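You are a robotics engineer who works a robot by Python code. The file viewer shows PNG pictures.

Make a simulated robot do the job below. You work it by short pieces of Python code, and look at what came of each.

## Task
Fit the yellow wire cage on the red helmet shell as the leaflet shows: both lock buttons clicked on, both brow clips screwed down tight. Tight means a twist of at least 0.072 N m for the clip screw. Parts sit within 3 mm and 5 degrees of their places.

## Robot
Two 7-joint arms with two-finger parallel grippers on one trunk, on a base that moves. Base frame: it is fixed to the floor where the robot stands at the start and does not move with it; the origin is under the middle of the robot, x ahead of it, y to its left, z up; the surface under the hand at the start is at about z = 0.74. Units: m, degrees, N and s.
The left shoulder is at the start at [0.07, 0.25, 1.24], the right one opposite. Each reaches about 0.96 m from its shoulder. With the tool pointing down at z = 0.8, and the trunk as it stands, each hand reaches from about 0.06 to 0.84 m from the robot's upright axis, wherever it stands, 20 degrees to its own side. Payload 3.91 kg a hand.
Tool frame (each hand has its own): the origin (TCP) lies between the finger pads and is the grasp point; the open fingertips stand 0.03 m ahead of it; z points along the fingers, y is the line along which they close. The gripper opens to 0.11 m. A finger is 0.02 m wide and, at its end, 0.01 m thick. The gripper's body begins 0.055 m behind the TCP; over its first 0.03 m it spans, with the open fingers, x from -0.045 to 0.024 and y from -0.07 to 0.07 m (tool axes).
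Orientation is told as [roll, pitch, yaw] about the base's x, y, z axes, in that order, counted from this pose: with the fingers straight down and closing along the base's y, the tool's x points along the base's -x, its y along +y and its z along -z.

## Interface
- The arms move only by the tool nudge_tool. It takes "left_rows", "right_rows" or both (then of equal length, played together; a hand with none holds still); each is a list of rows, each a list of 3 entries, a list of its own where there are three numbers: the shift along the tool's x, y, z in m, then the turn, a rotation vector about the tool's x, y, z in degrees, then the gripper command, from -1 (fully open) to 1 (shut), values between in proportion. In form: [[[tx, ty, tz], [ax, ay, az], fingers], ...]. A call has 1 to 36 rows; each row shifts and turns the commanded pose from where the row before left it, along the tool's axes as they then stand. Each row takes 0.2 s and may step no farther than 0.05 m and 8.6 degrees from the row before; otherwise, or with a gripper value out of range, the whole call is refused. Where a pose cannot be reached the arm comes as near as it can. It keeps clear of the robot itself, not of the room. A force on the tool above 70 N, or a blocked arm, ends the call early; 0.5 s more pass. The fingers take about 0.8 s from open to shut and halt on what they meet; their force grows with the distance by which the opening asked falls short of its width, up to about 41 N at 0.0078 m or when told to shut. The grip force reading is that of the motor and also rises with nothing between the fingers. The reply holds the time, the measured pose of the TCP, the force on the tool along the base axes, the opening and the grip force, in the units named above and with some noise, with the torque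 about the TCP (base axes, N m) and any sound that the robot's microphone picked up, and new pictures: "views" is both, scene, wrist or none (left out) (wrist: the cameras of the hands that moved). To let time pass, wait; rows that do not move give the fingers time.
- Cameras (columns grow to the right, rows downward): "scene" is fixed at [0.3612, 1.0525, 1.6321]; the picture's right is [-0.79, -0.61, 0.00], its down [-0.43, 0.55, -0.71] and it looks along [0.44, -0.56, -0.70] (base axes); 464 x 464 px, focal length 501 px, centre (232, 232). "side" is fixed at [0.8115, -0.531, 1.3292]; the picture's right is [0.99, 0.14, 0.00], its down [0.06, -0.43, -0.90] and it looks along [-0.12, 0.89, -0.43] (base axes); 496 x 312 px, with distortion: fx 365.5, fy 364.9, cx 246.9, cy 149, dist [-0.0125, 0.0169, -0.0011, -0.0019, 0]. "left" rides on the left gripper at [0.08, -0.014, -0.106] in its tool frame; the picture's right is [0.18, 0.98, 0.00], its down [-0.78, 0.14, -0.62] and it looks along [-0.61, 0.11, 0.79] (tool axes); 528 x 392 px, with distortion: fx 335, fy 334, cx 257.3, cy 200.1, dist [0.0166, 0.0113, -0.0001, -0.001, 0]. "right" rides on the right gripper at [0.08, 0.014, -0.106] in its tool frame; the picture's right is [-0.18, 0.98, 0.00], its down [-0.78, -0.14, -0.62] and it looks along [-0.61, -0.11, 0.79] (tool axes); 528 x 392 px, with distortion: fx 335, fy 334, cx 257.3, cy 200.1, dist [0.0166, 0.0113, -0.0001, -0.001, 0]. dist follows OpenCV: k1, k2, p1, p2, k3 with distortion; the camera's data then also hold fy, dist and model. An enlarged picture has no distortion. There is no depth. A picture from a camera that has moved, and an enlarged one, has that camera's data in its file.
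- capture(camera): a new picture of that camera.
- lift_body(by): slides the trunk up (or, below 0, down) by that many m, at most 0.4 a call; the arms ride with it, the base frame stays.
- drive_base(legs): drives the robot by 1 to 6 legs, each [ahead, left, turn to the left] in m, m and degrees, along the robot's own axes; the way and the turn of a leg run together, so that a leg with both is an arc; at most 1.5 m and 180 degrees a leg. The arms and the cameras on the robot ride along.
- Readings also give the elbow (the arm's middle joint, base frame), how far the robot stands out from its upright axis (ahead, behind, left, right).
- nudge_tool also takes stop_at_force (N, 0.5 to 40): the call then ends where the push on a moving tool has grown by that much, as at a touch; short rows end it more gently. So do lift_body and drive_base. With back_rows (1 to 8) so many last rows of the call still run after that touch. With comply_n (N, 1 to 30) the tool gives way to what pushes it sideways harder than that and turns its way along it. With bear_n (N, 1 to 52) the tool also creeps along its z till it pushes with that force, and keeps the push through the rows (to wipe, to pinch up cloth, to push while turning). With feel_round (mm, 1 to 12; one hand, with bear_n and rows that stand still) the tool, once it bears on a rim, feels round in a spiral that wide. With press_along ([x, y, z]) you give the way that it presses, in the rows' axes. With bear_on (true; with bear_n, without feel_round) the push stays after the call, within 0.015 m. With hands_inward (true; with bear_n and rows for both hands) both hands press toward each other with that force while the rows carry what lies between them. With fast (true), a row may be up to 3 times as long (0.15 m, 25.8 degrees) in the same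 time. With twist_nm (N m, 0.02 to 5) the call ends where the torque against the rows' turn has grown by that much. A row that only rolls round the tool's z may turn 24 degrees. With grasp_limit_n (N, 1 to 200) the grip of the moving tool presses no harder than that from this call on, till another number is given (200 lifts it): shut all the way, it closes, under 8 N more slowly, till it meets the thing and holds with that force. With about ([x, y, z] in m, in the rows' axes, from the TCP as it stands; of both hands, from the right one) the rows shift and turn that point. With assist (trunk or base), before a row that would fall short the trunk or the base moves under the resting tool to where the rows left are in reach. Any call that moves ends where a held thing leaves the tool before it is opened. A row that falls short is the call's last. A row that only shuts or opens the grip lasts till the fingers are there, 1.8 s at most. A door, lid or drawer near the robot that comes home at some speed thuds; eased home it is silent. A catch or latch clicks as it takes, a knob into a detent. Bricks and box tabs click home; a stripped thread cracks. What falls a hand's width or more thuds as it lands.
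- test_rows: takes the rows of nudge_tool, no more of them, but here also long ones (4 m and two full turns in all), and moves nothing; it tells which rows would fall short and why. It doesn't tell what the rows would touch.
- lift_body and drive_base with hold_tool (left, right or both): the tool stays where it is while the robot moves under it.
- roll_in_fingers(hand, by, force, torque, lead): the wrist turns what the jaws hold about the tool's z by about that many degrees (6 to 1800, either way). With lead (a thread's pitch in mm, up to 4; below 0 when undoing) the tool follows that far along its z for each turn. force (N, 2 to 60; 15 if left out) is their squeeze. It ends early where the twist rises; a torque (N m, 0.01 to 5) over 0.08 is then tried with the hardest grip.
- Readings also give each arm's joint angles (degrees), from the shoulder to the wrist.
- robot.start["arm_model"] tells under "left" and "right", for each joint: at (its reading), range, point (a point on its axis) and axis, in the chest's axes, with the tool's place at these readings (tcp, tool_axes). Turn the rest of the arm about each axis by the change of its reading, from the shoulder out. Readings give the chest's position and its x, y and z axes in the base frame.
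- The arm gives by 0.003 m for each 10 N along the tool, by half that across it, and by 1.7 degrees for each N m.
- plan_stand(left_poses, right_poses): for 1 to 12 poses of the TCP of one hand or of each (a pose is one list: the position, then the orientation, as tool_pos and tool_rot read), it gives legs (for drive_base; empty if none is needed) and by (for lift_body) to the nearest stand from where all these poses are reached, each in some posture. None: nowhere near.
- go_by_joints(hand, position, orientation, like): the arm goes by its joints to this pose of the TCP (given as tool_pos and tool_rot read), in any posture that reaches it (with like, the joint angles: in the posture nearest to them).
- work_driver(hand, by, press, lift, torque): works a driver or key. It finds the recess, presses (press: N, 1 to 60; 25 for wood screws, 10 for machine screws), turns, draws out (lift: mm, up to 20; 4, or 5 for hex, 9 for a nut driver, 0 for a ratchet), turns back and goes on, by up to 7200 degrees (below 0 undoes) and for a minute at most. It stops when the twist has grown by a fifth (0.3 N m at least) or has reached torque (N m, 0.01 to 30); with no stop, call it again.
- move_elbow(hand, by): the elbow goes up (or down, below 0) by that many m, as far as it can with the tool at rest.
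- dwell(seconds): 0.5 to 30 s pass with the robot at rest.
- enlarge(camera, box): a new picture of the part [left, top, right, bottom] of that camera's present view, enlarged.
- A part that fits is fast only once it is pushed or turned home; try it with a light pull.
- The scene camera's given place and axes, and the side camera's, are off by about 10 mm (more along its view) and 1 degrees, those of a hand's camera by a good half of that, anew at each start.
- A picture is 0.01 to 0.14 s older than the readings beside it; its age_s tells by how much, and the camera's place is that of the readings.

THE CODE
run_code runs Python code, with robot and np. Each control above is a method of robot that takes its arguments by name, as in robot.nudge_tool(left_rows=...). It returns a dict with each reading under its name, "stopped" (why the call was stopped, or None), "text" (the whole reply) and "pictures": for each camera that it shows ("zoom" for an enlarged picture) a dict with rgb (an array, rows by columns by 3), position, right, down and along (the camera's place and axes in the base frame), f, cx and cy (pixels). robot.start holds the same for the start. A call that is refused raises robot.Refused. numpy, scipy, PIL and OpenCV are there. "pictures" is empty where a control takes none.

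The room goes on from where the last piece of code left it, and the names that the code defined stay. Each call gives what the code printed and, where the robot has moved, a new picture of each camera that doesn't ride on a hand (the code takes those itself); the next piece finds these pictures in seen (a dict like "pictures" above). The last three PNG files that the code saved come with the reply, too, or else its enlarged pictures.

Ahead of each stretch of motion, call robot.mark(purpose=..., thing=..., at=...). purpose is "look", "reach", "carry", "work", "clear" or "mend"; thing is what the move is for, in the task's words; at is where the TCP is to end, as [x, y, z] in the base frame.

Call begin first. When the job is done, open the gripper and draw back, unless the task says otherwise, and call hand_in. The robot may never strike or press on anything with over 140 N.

Request:
begin()

```text
The code runs in /workdir/runs/start0.
clock: 0.0
left_tool_pos: [0.5321, 0.3595, 1.202]
left_tool_rot: [-0.1, 0.1, 0.0]
left_force: [-0.1, -0.3, 0.4]
left_ft_torque: [0.01, 0.0, 0.02]
left_finger_gap: 0.1101
left_grip_force: 0.1
left_joint angles: [85.8, 60.2, -60.5, 106.4, 95.5, -115.2, 46.8]
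left_elbow: [0.2835, 0.5898, 1.2355]
right_tool_pos: [0.5699, -0.0964, 1.1856]
right_tool_rot: [-0.1, 0.1, 0.0]
right_force: [0.4, 0.1, -0.2]
right_ft_torque: [-0.03, -0.02, -0.03]
right_finger_gap: 0.1099
right_grip_force: 0.0
right_joint angles: [85.5, 25.8, -63.2, 98.1, -90.9, 115.1, -108.9]
right_elbow: [0.4373, -0.4083, 1.2216]
trunk travel left (down, up): [-0.675, 0.265]
robot x, y, heading: [-0.0029, -0.0008, -0.1]
stands out: [0.62, 0.29, 0.673, 0.487]
chest position: [0.0034, 0.0006, 1.2394]
chest axes: [[1.0, 0.0, -0.004], [0.0, 1.0, -0.001], [0.004, 0.001, 1.0]]
at 0 s; pictures: scene, side
```

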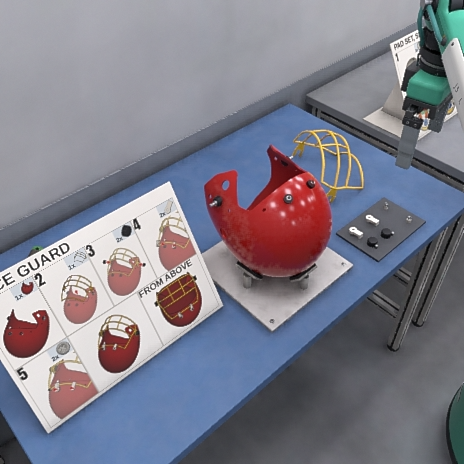

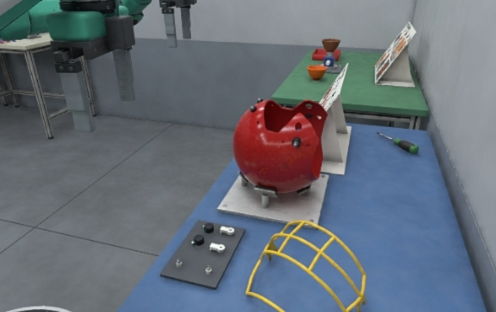

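```python
from PIL import Image
import cv2
def save(p,name,scale=1):
    im=Image.fromarray(p['rgb'] if isinstance(p,dict) else p)
    if scale!=1: im=im.resize((int(im.width*scale),int(im.height*scale)),Image.LANCZOS)
    im.save(name)
def zoom(cam,box,name,scale=1):
    r=robot.enlarge(camera=cam,box=box); p=r['pictures']['zoom']; save(p,name,scale); return p
p=zoom('scene',[0,175,230,440],'a.png');print(p['rgb'].shape,{k:v for k,v in p.items() if k!='rgb'})
p=zoom('scene',[0,235,110,345],'b.png')
p=zoom('scene',[100,185,210,295],'c.png')
print(robot.start.keys())
print(robot.start['arm_model'])
```

```text
(464, 464, 3) {'position': array([0.3612, 1.0525, 1.6321]), 'right': array([-0.7901, -0.613 ,  0.    ]), 'down': array([-0.4294,  0.5534, -0.7137]), 'along': array([ 0.4375, -0.5639, -0.7005]), 'f': 876.8, 'cx': 406.2, 'cy': 99.8, 'age_s': 0.07}
dict_keys(['stopped', 'text', 'clock', 'left_tool_pos', 'left_tool_rot', 'left_force', 'left_ft_torque', 'left_finger_gap', 'left_grip_force', 'left_joint angles', 'left_elbow', 'right_tool_pos', 'right_tool_rot', 'right_force', 'right_ft_torque', 'right_finger_gap', 'right_grip_force', 'right_joint angles', 'right_elbow', 'trunk travel left (down, up)', 'robot x, y, heading', 'stands out', 'chest position', 'chest axes', 'pictures', 'arm_model'])
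{'left': {'at': [85.78, 60.21, -60.51, 106.37, 95.46, -115.21, 46.83], 'range': [[-66.0, 170.0], [-23.0, 147.0], [-147.0, 147.0], [2.0, 144.0], [-164.0, 164.0], [-115.0, 115.0], [-172.0, 172.0]], 'point': [[0.065, 0.1732, 0.0008], [0.065, 0.2488, 0.0008], [0.1245, 0.353, -0.0032], [0.279, 0.5873, -0.0039], [0.3659, 0.5234, 0.0488], [0.521, 0.3573, 0.1569], [0.5213, 0.3574, 0.1019]], 'axis': [[0.0, -1.0, -0.001], [0.0697, -0.001, 0.9976], [-0.4956, -0.8679, 0.0338], [0.3655, -0.2437, -0.8983], [-0.6162, 0.66, -0.4298], [-0.7292, -0.6843, -0.0052], [-0.0067, -0.0005, 1.0]], 'slides': [False, False, False, False, False, False, False], 'tcp': [0.5222, 0.3574, -0.0331], 'tool_axes': [[-1.0, -0.0001, -0.0067], [-0.0001, 1.0, 0.0005], [0.0067, 0.0005, -1.0]]}, 'right': {'at': [85.51, 25.76, -63.15, 98.11, -90.86, 115.13, -108.86], 'range': [[-66.0, 170.0], [-23.0, 147.0], [-147.0, 147.0], [2.0, 144.0], [-164.0, 164.0], [-115.0, 115.0], [-172.0, 172.0]], 'point': [[0.065, -0.1756, 0.0004], [0.065, -0.2512, 0.0004], [0.1728, -0.3033, -0.0077], [0.4327, -0.4089, -0.0182], [0.4859, -0.3139, 0.0323], [0.5587, -0.0984, 0.1399], [0.5591, -0.0983, 0.0849]], 'axis': [[0.0, -1.0, -0.001], [-0.0744, 0.001, -0.9972], [0.8982, -0.4345, -0.0674], [-0.1293, -0.4076, 0.904], [0.2894, 0.8564, 0.4276], [-0.9464, 0.323, -0.0064], [0.0071, 0.001, -1.0]], 'slides': [False, False, False, False, False, False, False], 'tcp': [0.5601, -0.0982, -0.0501], 'tool_axes': [[-1.0, -0.0002, -0.0071], [-0.0002, 1.0, 0.001], [0.0071, 0.001, -1.0]]}}
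at 0 s; pictures: a.png, b.png, c.png
```

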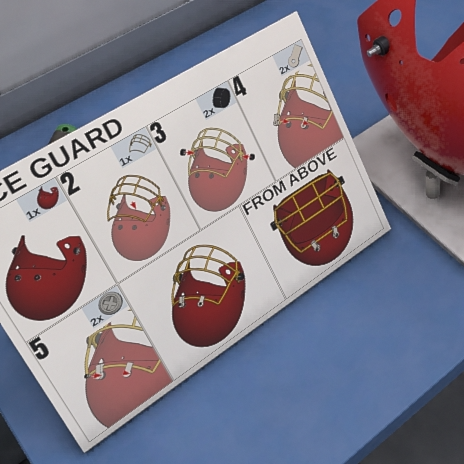

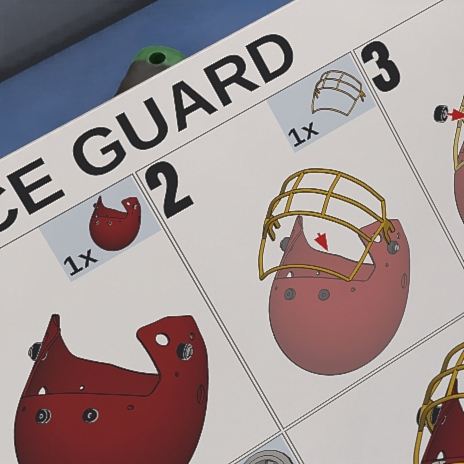

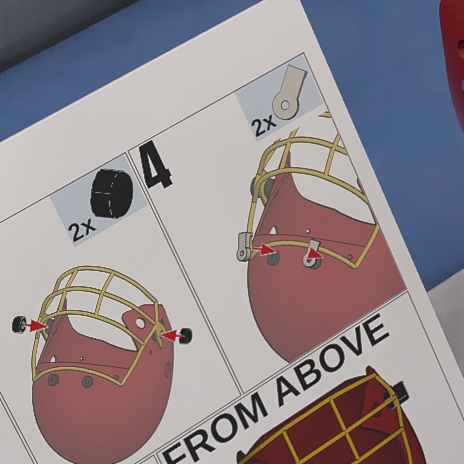

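```python
p=zoom('scene',[10,335,100,425],'a.png',2)
p=zoom('scene',[75,300,160,385],'b.png',2)
p=zoom('scene',[135,255,215,335],'c.png',2)
```

```text
at 0 s; pictures: a.png, b.png, c.png
```

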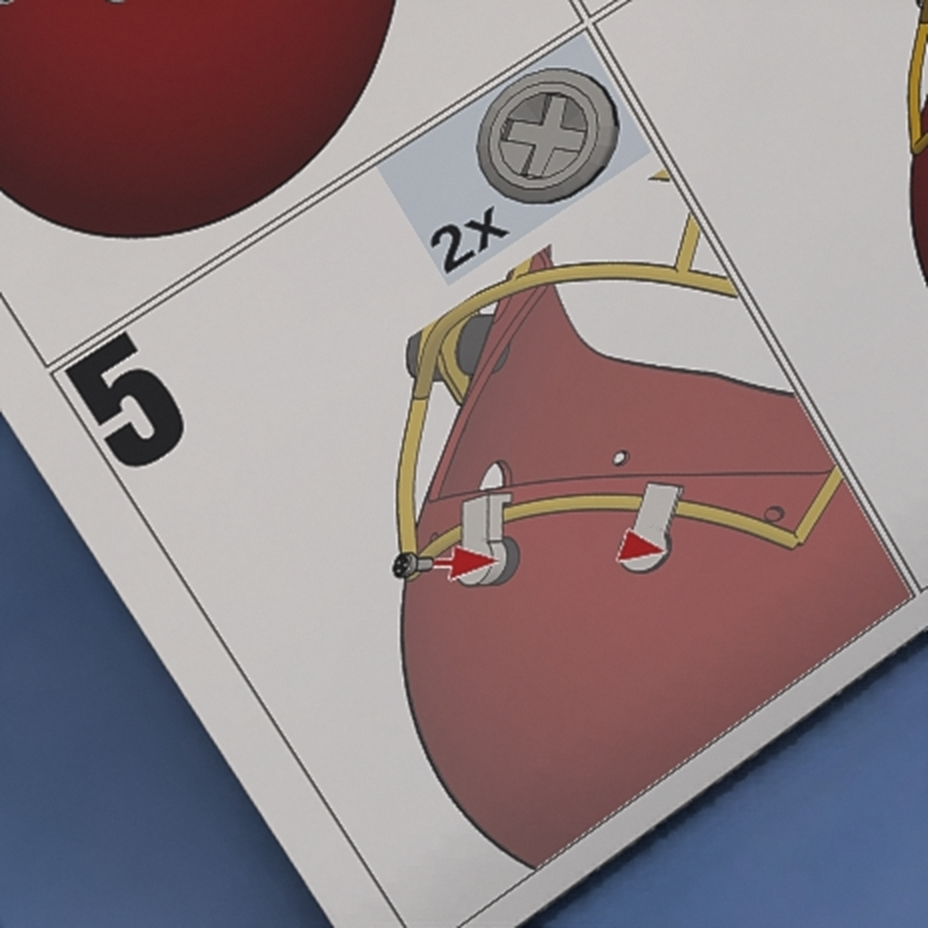

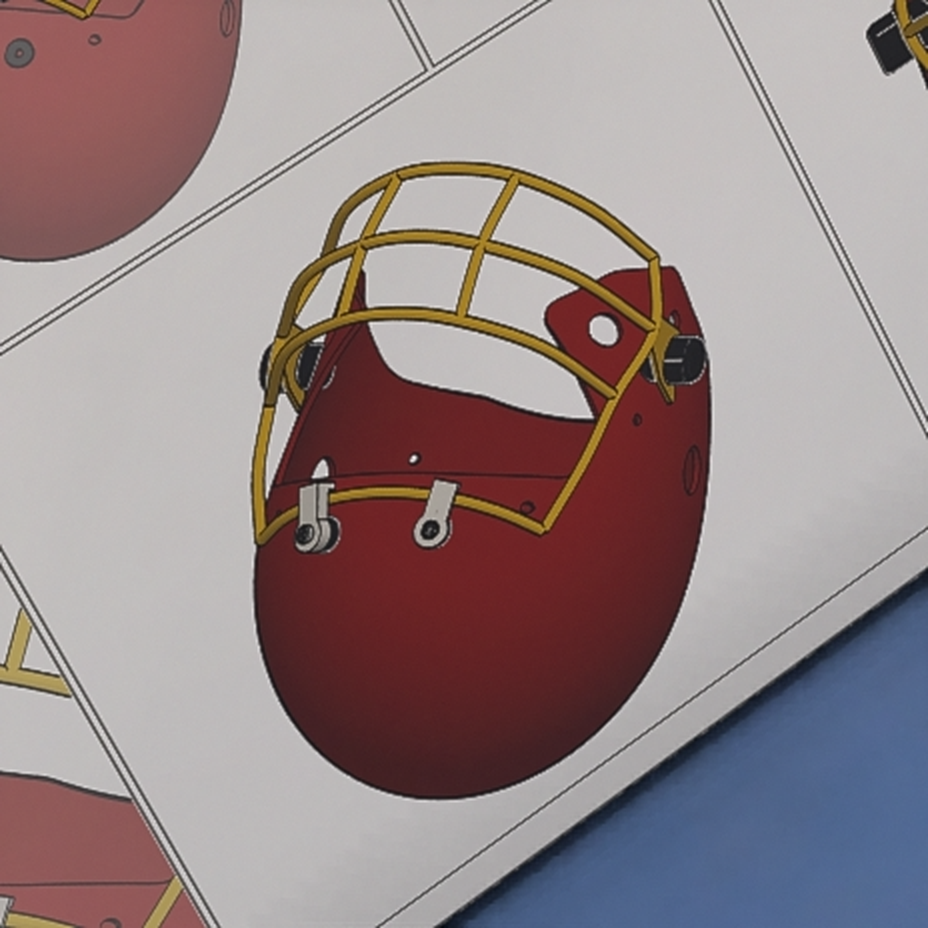

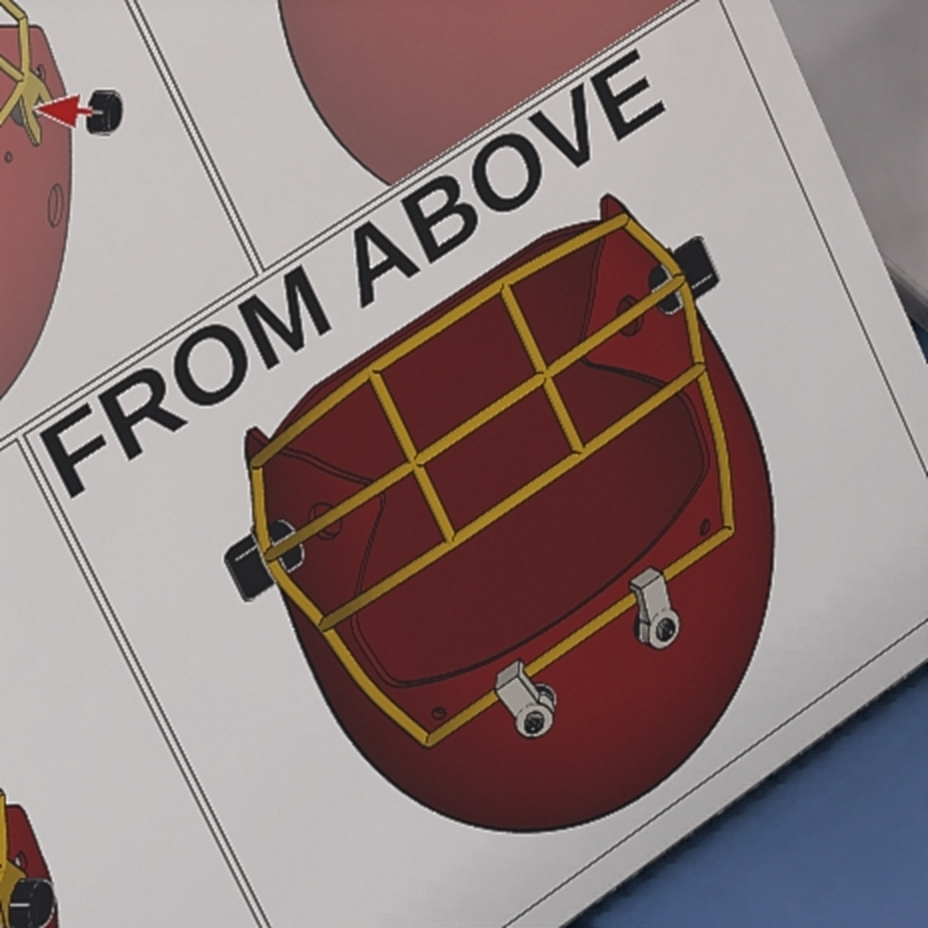

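```python
p=zoom('scene',[45,255,120,330],'a.png',2)
p=zoom('scene',[88,225,163,300],'b.png',2)
p=zoom('scene',[135,195,210,270],'c.png',2)
```

```text
at 0 s; pictures: a.png, b.png, c.png
```

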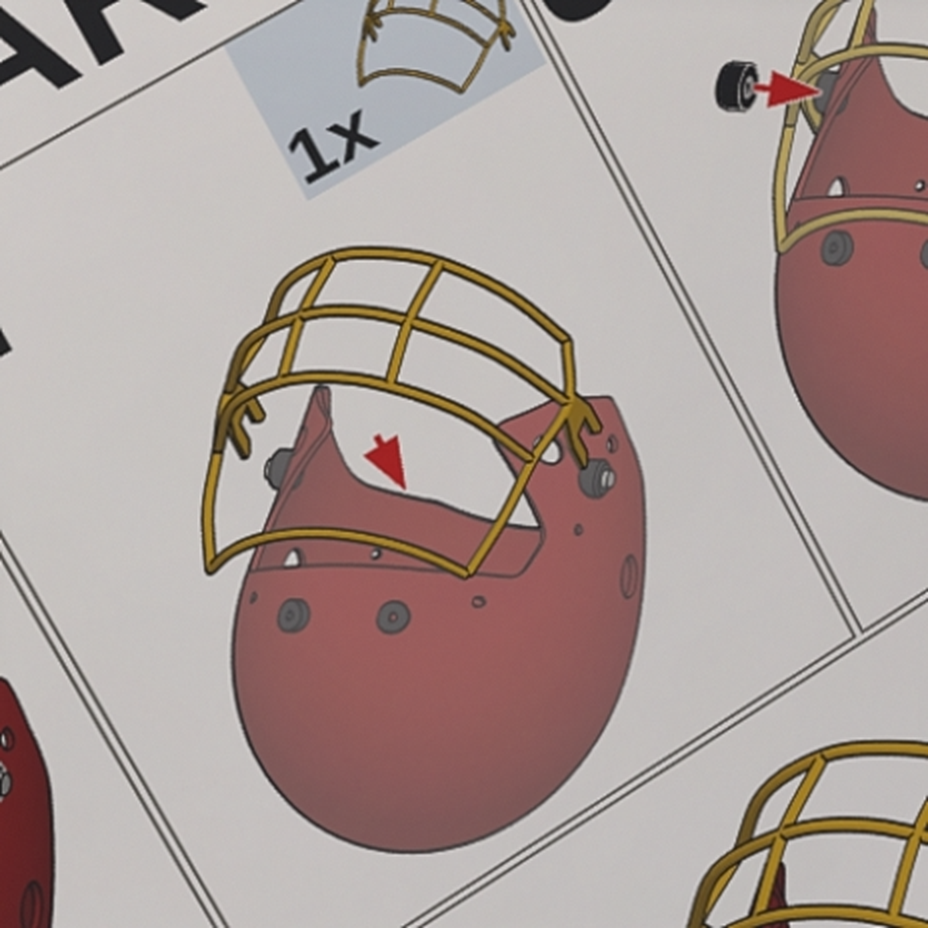

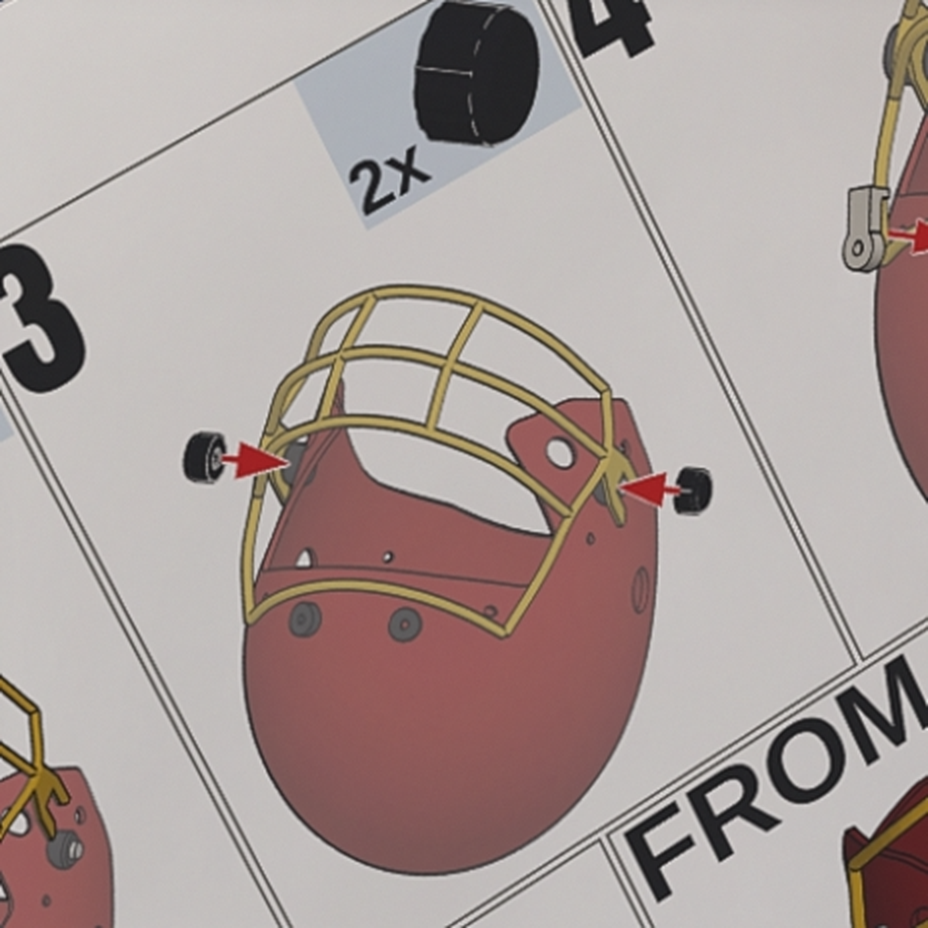

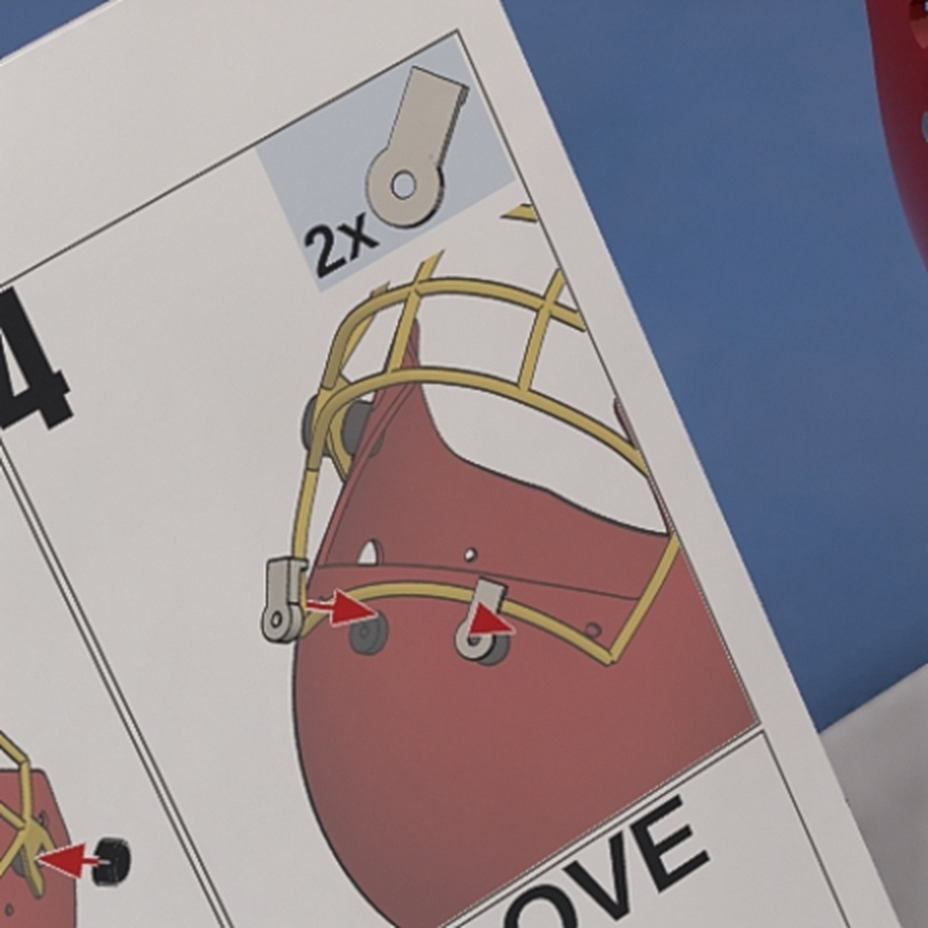

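```python
p=zoom('scene',[195,135,345,285],'a.png',2)
p=zoom('scene',[280,115,375,210],'b.png',2)
p=zoom('scene',[330,180,430,280],'c.png',2)
```

```text
at 0 s; pictures: a.png, b.png, c.png
```

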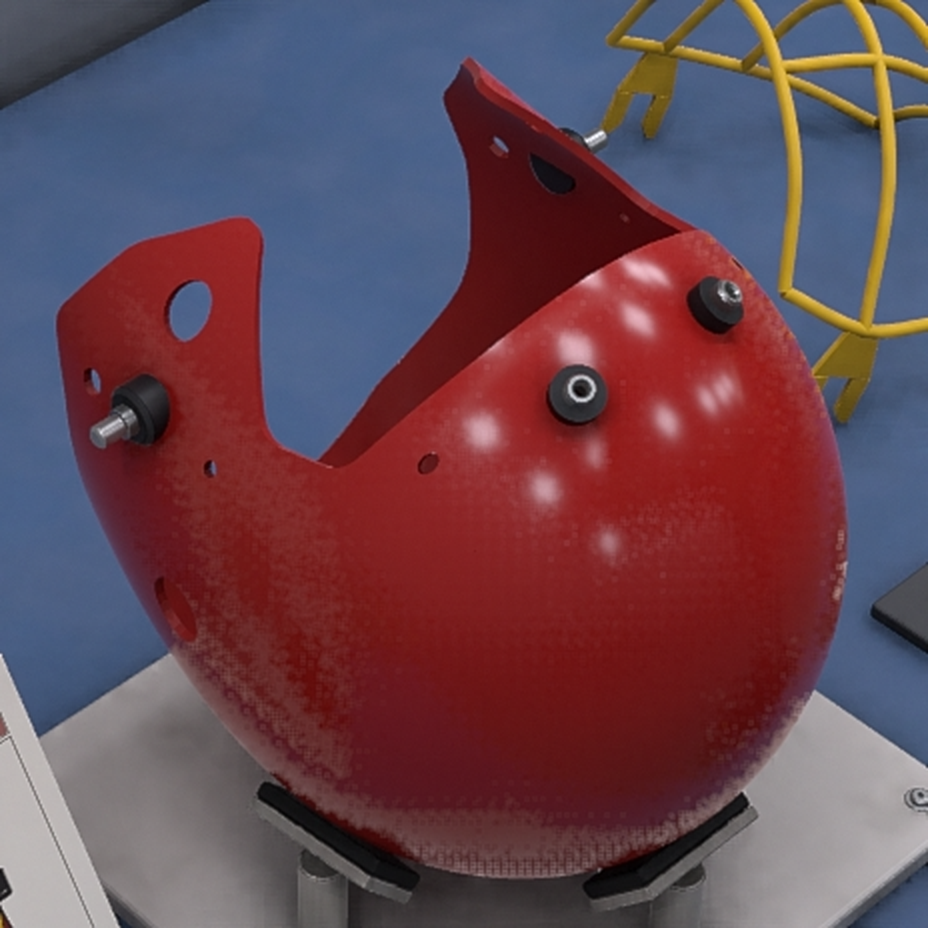

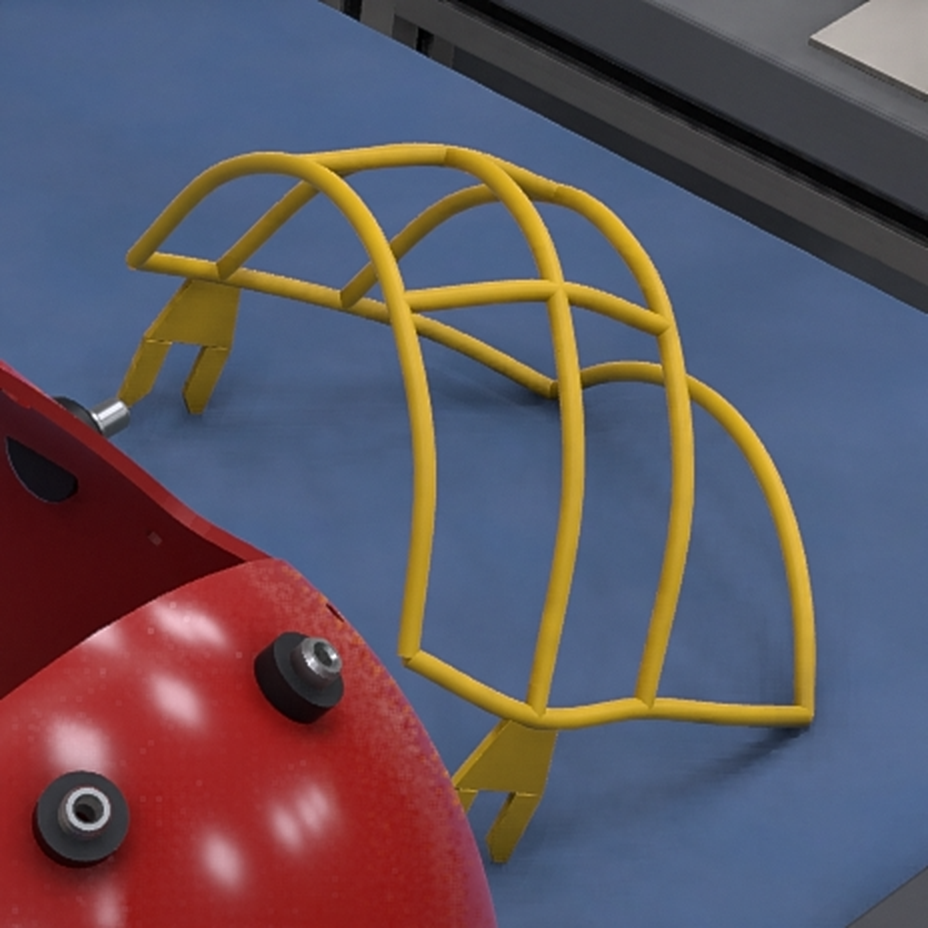

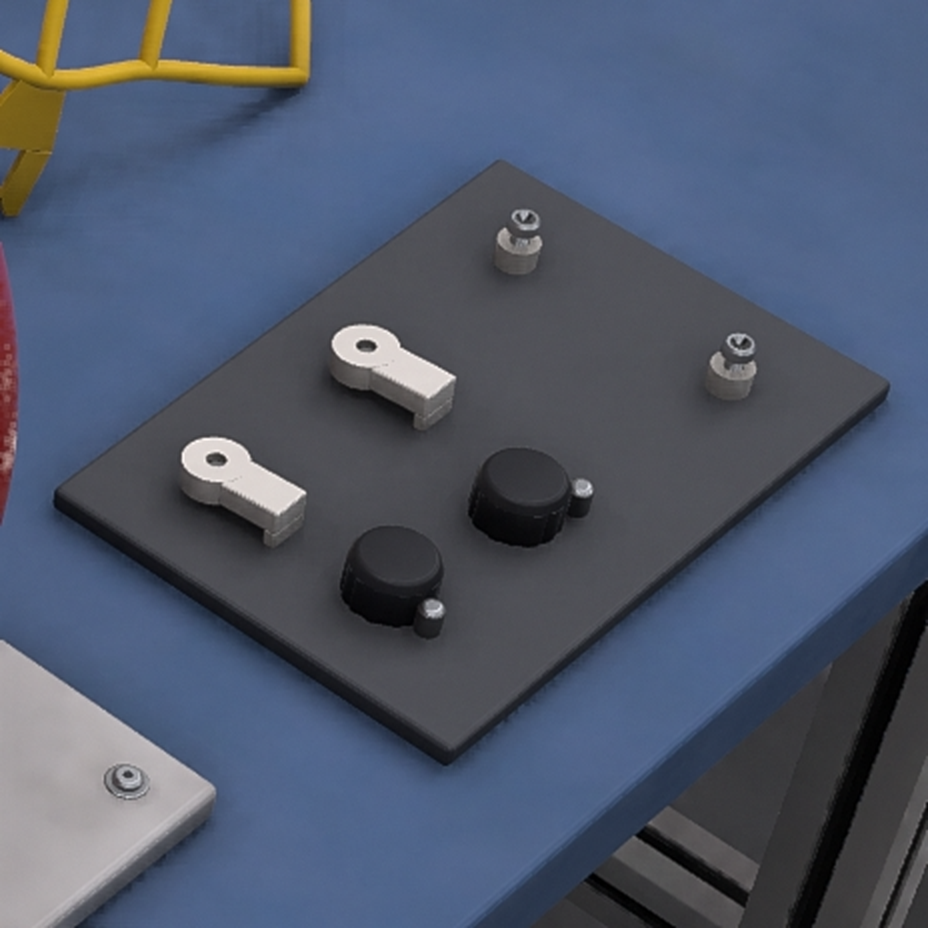

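```python
p=zoom('side',[210,85,350,225],'a.png',2)
p=zoom('side',[235,205,375,312],'b.png',2)
p=zoom('side',[155,210,255,295],'c.png',2)
```

```text
at 0 s; pictures: a.png, b.png, c.png
```

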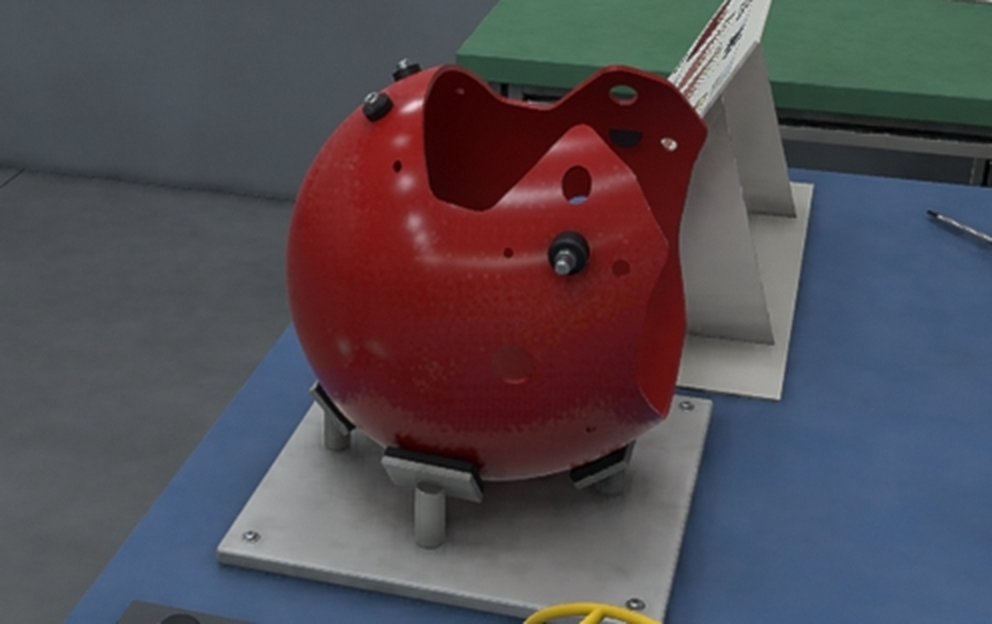

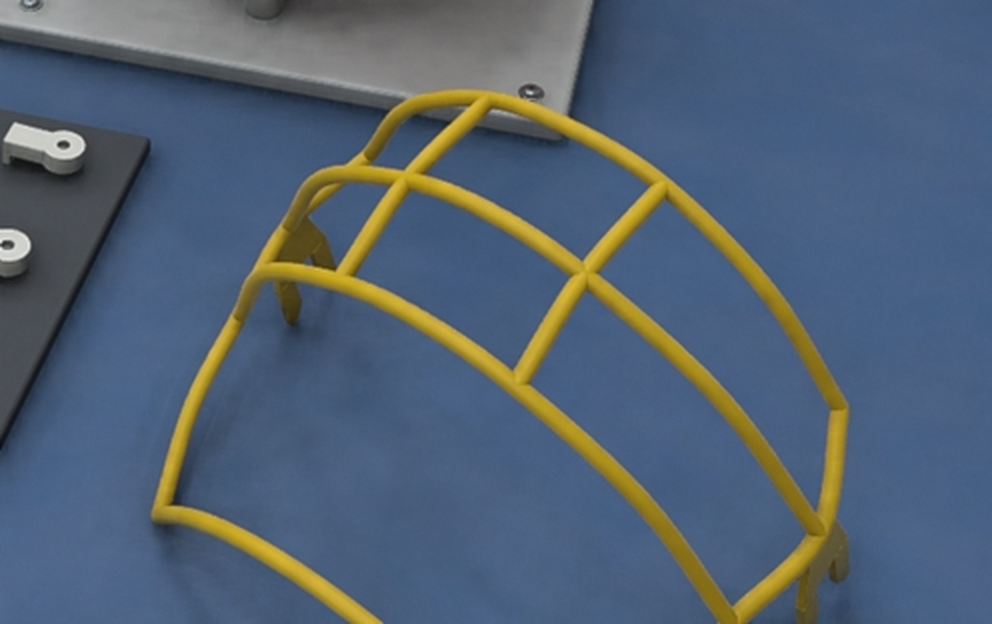

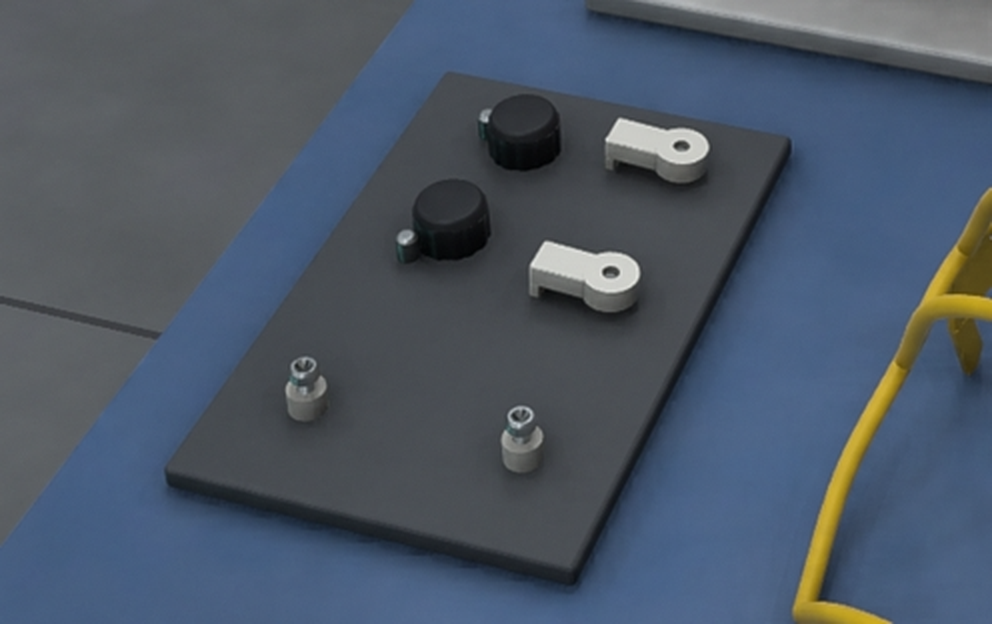

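```python
L0=robot.capture(camera='left')['pictures']['left']; R0=robot.capture(camera='right')['pictures']['right']
save(L0,'a.png',2); save(R0,'b.png',2)
print({k:v for k,v in L0.items() if k!='rgb'});print({k:v for k,v in R0.items() if k!='rgb'})
print({k:v for k,v in robot.start['pictures']['side'].items() if k!='rgb'})
p=zoom('side',[360,115,440,175],'c.png',2)
```

```text
{'position': array([0.4528, 0.3452, 1.3076]), 'right': array([-1.782e-01,  9.840e-01,  2.000e-04]), 'down': array([0.7763, 0.1405, 0.6144]), 'along': array([ 0.6045,  0.1097, -0.789 ]), 'f': 335.0, 'cx': 257.3, 'cy': 200.1, 'fy': 334.0, 'dist': array([ 0.0166,  0.0113, -0.0001, -0.001 ,  0.    ]), 'model': 'radial', 'age_s': 0.037}
{'position': array([ 0.491 , -0.0832,  1.2909]), 'right': array([ 0.1792,  0.9838, -0.0012]), 'down': array([ 0.7753, -0.1404,  0.6158]), 'along': array([ 0.6056, -0.1112, -0.7879]), 'f': 335.0, 'cx': 257.3, 'cy': 200.1, 'fy': 334.0, 'dist': array([ 0.0166,  0.0113, -0.0001, -0.001 ,  0.    ]), 'model': 'radial', 'age_s': 0.041}
{'position': array([ 0.8115, -0.531 ,  1.3292]), 'right': array([0.9907, 0.1362, 0.    ]), 'down': array([ 0.0587, -0.4268, -0.9025]), 'along': array([-0.1229,  0.8941, -0.4308]), 'f': 365.5, 'cx': 246.9, 'cy': 149.0, 'fy': 364.9, 'dist': array([-0.0125,  0.0169, -0.0011, -0.0019,  0.    ]), 'model': 'radial', 'age_s': 0.071}
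at 0 s; pictures: a.png, b.png, c.png
```

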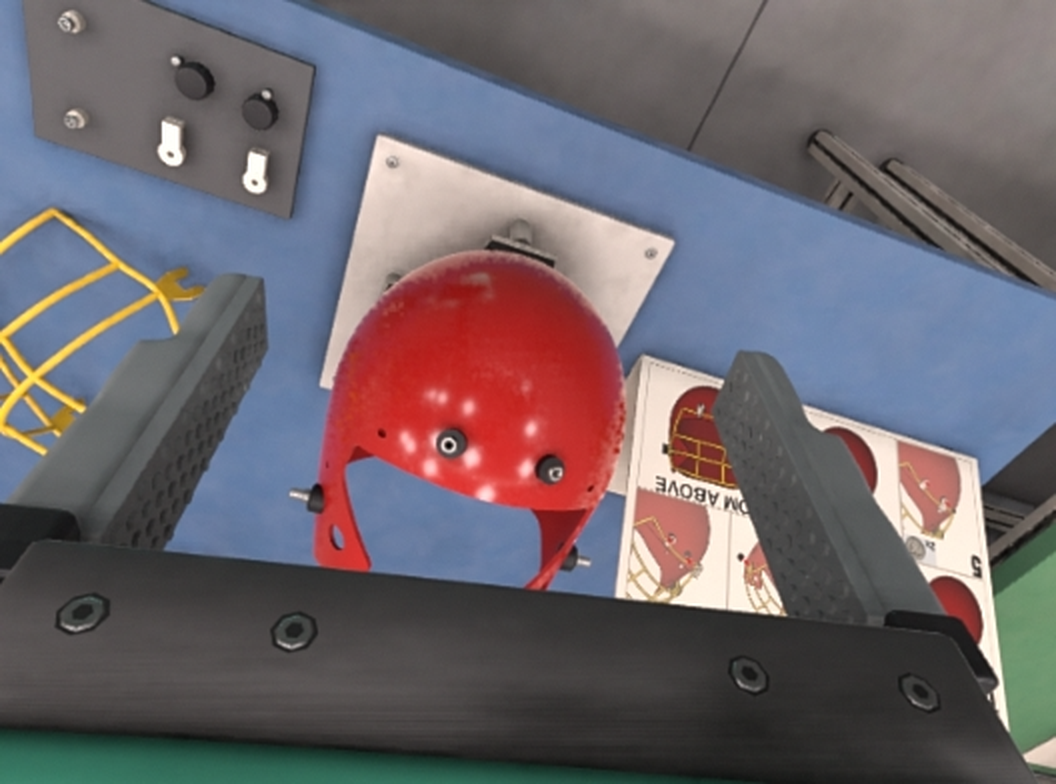

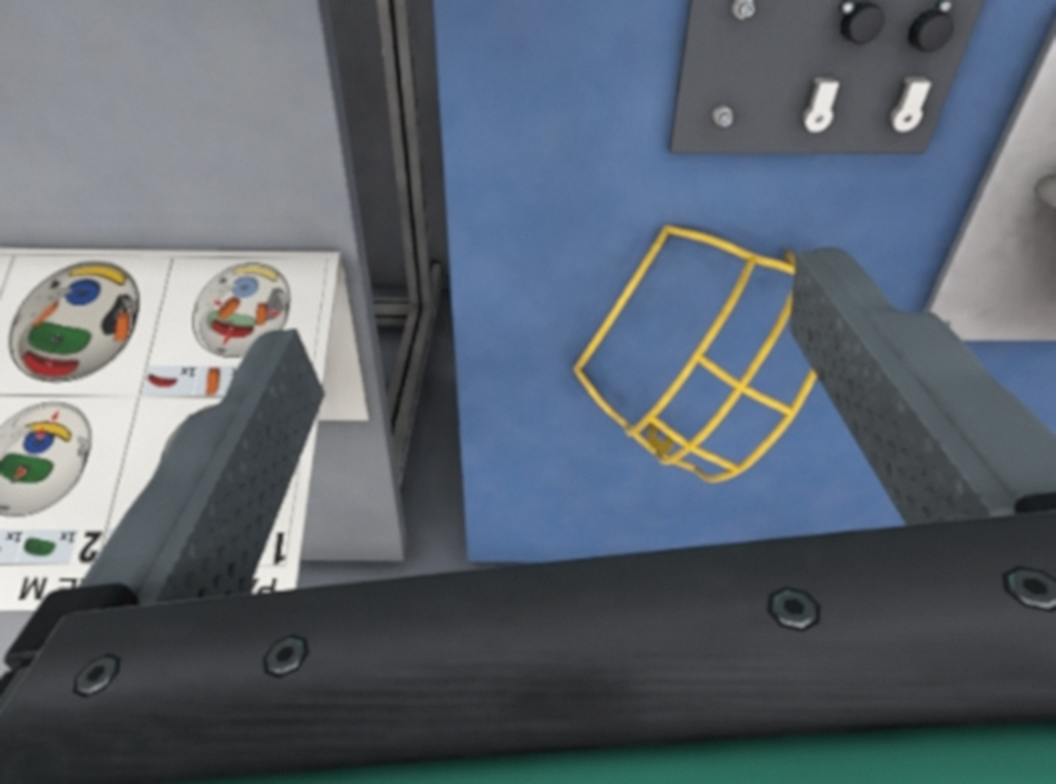

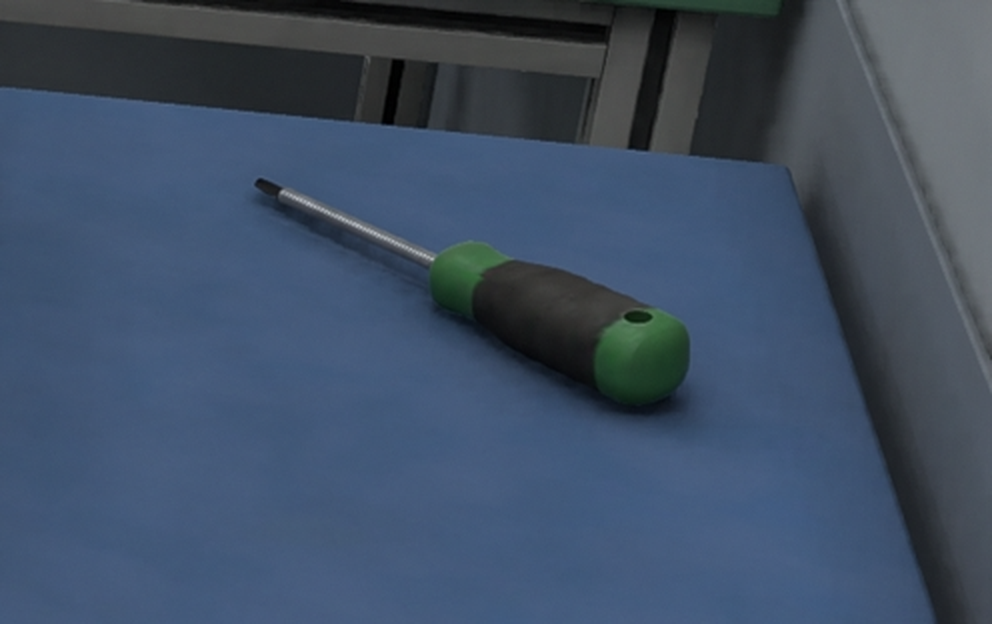

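```python
from PIL import ImageDraw
from scipy.spatial.transform import Rotation as Rot
from scipy.optimize import least_squares
np.set_printoptions(precision=4,suppress=True,linewidth=160)
V={}
def reg(name,cam,p,scale=2):
    V[name]=dict(cam=cam,pos=np.array(p['position'],float),R=np.array([p['right'],p['down'],p['along']],float),f=p['f'],fy=p.get('fy',p['f']),cx=p['cx'],cy=p['cy'],dist=p.get('dist',None),s=scale,rgb=p['rgb'])
    U,_,Vt=np.linalg.svd(V[name]['R']);V[name]['R']=U@Vt
def show(name,fn=None,marks=None,lines=None,gamma=1.0):
    v=V[name];rgb=v['rgb']
    if gamma!=1: rgb=(255*(rgb/255.)**gamma).astype(np.uint8)
    im=Image.fromarray(rgb);s=v['s']
    im=im.resize((int(im.width*s),int(im.height*s)),Image.BICUBIC)
    d=ImageDraw.Draw(im)
    if marks:
        for k,P in marks.items():
            u,w=proj(name,P)
            d.line([u-6,w,u+6,w],fill=(0,255,0));d.line([u,w-6,u,w+6],fill=(0,255,0));d.text((u+5,w+3),str(k),fill=(0,255,255))
    if lines:
        for L in lines:
            pts=[tuple(proj(name,P)) for P in L]; d.line(pts,fill=(0,255,0))
    im.save(fn or name+'.png')
def Z(name,cam,box,gamma=1.0,sv=True):
    p=robot.enlarge(camera=cam,box=[float(b) for b in box])['pictures']['zoom'];reg(name,cam,p)
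    if sv: show(name,gamma=gamma)
def CAP(name,cam,gamma=1.0,sv=True):
    p=robot.capture(camera=cam)['pictures'][cam];reg(name,cam,p)
    if sv: show(name,gamma=gamma)
CORR={c:np.zeros(6) for c in ['scene','side','left','right']}
def campose(name,corr=None):
    v=V[name];c=(corr or CORR)[v['cam']]
    R=Rot.from_rotvec(c[3:]).as_matrix()@v['R']; pos=v['pos']+v['R'].T@c[:3]
    return pos,R
def proj(name,P,corr=None):
    v=V[name];pos,R=campose(name,corr);q=R@(np.array(P)-pos);x,y=q[0]/q[2],q[1]/q[2]
    if v['dist'] is not None:
        k1,k2,p1,p2,k3=v['dist'];r2=x*x+y*y;g=1+k1*r2+k2*r2*r2+k3*r2**3
        x,y=x*g+2*p1*x*y+p2*(r2+2*x*x),y*g+p1*(r2+2*y*y)+2*p2*x*y
    return np.array([(v['f']*x+v['cx'])*v['s'],(v['fy']*y+v['cy'])*v['s']])
def ray(name,u,w,corr=None):
    v=V[name];pos,R=campose(name,corr)
    x=(u/v['s']-v['cx'])/v['f'];y=(w/v['s']-v['cy'])/v['fy']
    if v['dist'] is not None:
        x,y=cv2.undistortPoints(np.array([[[x,y]]]),np.eye(3),np.array(v['dist']))[0,0]
    d=R.T@np.array([x,y,1]);return pos,d/np.linalg.norm(d)
def onz(name,u,w,z):
    p,d=ray(name,u,w);return p+d*(z-p[2])/d[2]
def onplane(name,u,w,P,n):
    p,d=ray(name,u,w);return p+d*((np.array(P)-p)@n)/(d@n)
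def tri(ob):
    A=np.zeros((3,3));b=np.zeros(3)
    for n,u,w in ob:
        p,d=ray(n,u,w);M=np.eye(3)-np.outer(d,d);A+=M;b+=M@p
    return np.linalg.solve(A,b)
Z('sc_shell','scene',[195,135,345,285],sv=False);Z('sc_cage','scene',[280,115,375,210],sv=False);Z('sc_tray','scene',[330,180,430,280],sv=False)
Z('sd_shell','side',[210,85,350,225],sv=False);Z('sd_cage','side',[235,205,375,312],sv=False);Z('sd_tray','side',[155,210,255,295],sv=False);Z('sd_drv','side',[360,115,440,175],sv=False)
Z('l0_tray','left',[5,0,165,119]);Z('l0_shell','left',[135,175,315,309]);Z('l0_cage','left',[0,95,190,236])
```

```text
at 0 s; pictures: l0_tray.png, l0_shell.png, l0_cage.png
```

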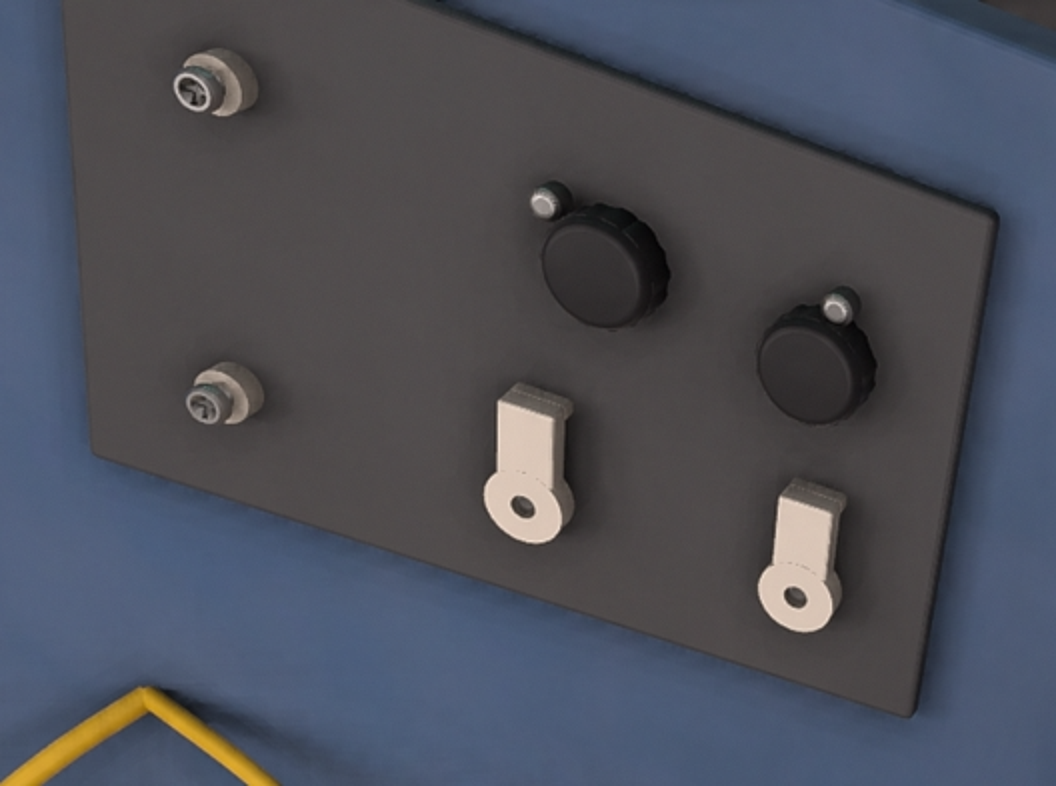

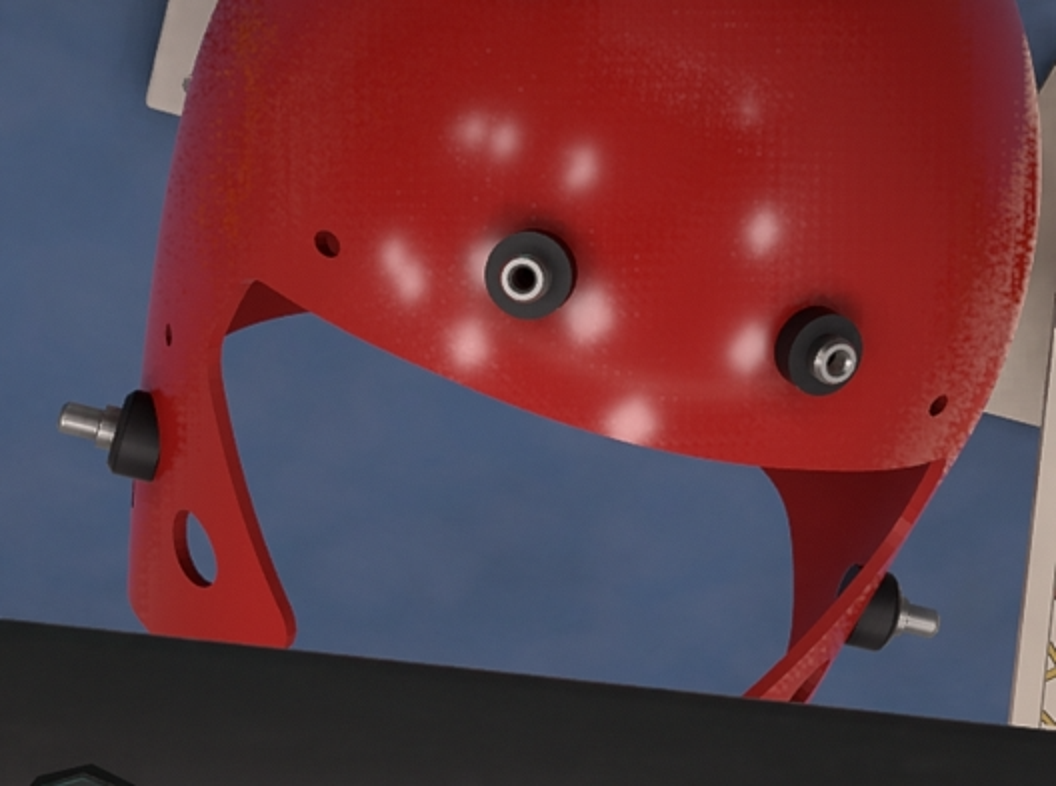

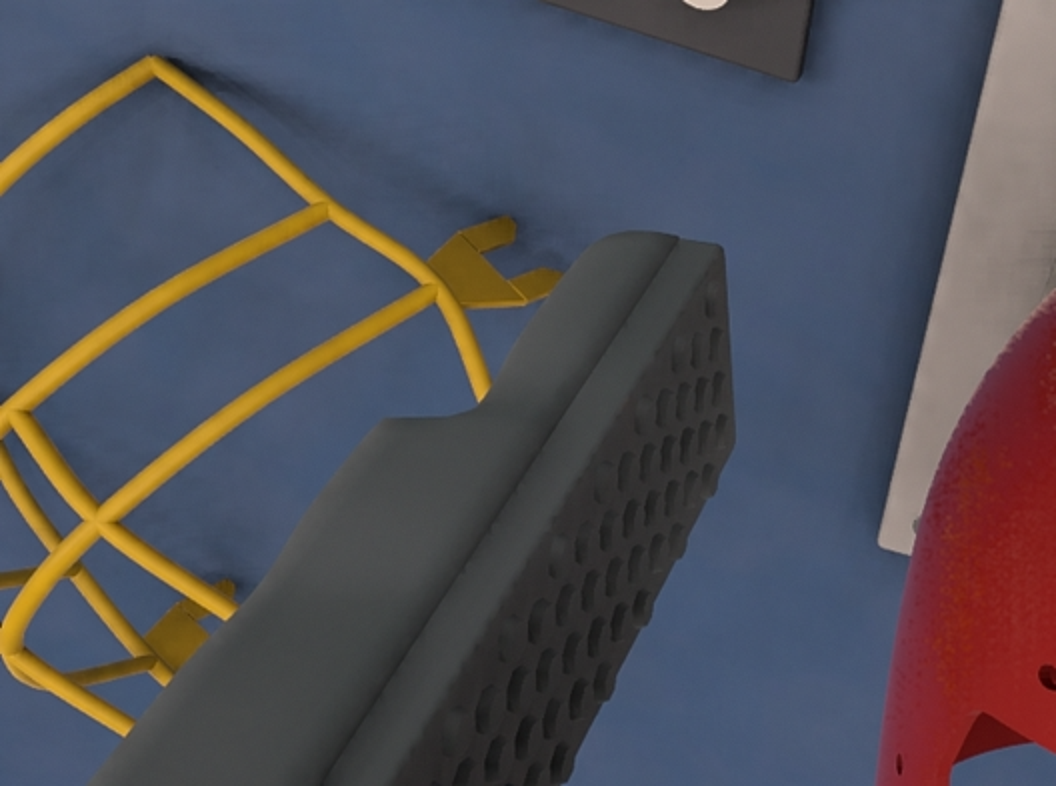

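```python
Z('r0_tray','right',[330,0,490,119]);Z('r0_cage','right',[265,105,455,246]);Z('l0_plate','left',[150,55,350,203])
```

```text
at 0 s; pictures: r0_tray.png, r0_cage.png, l0_plate.png
```

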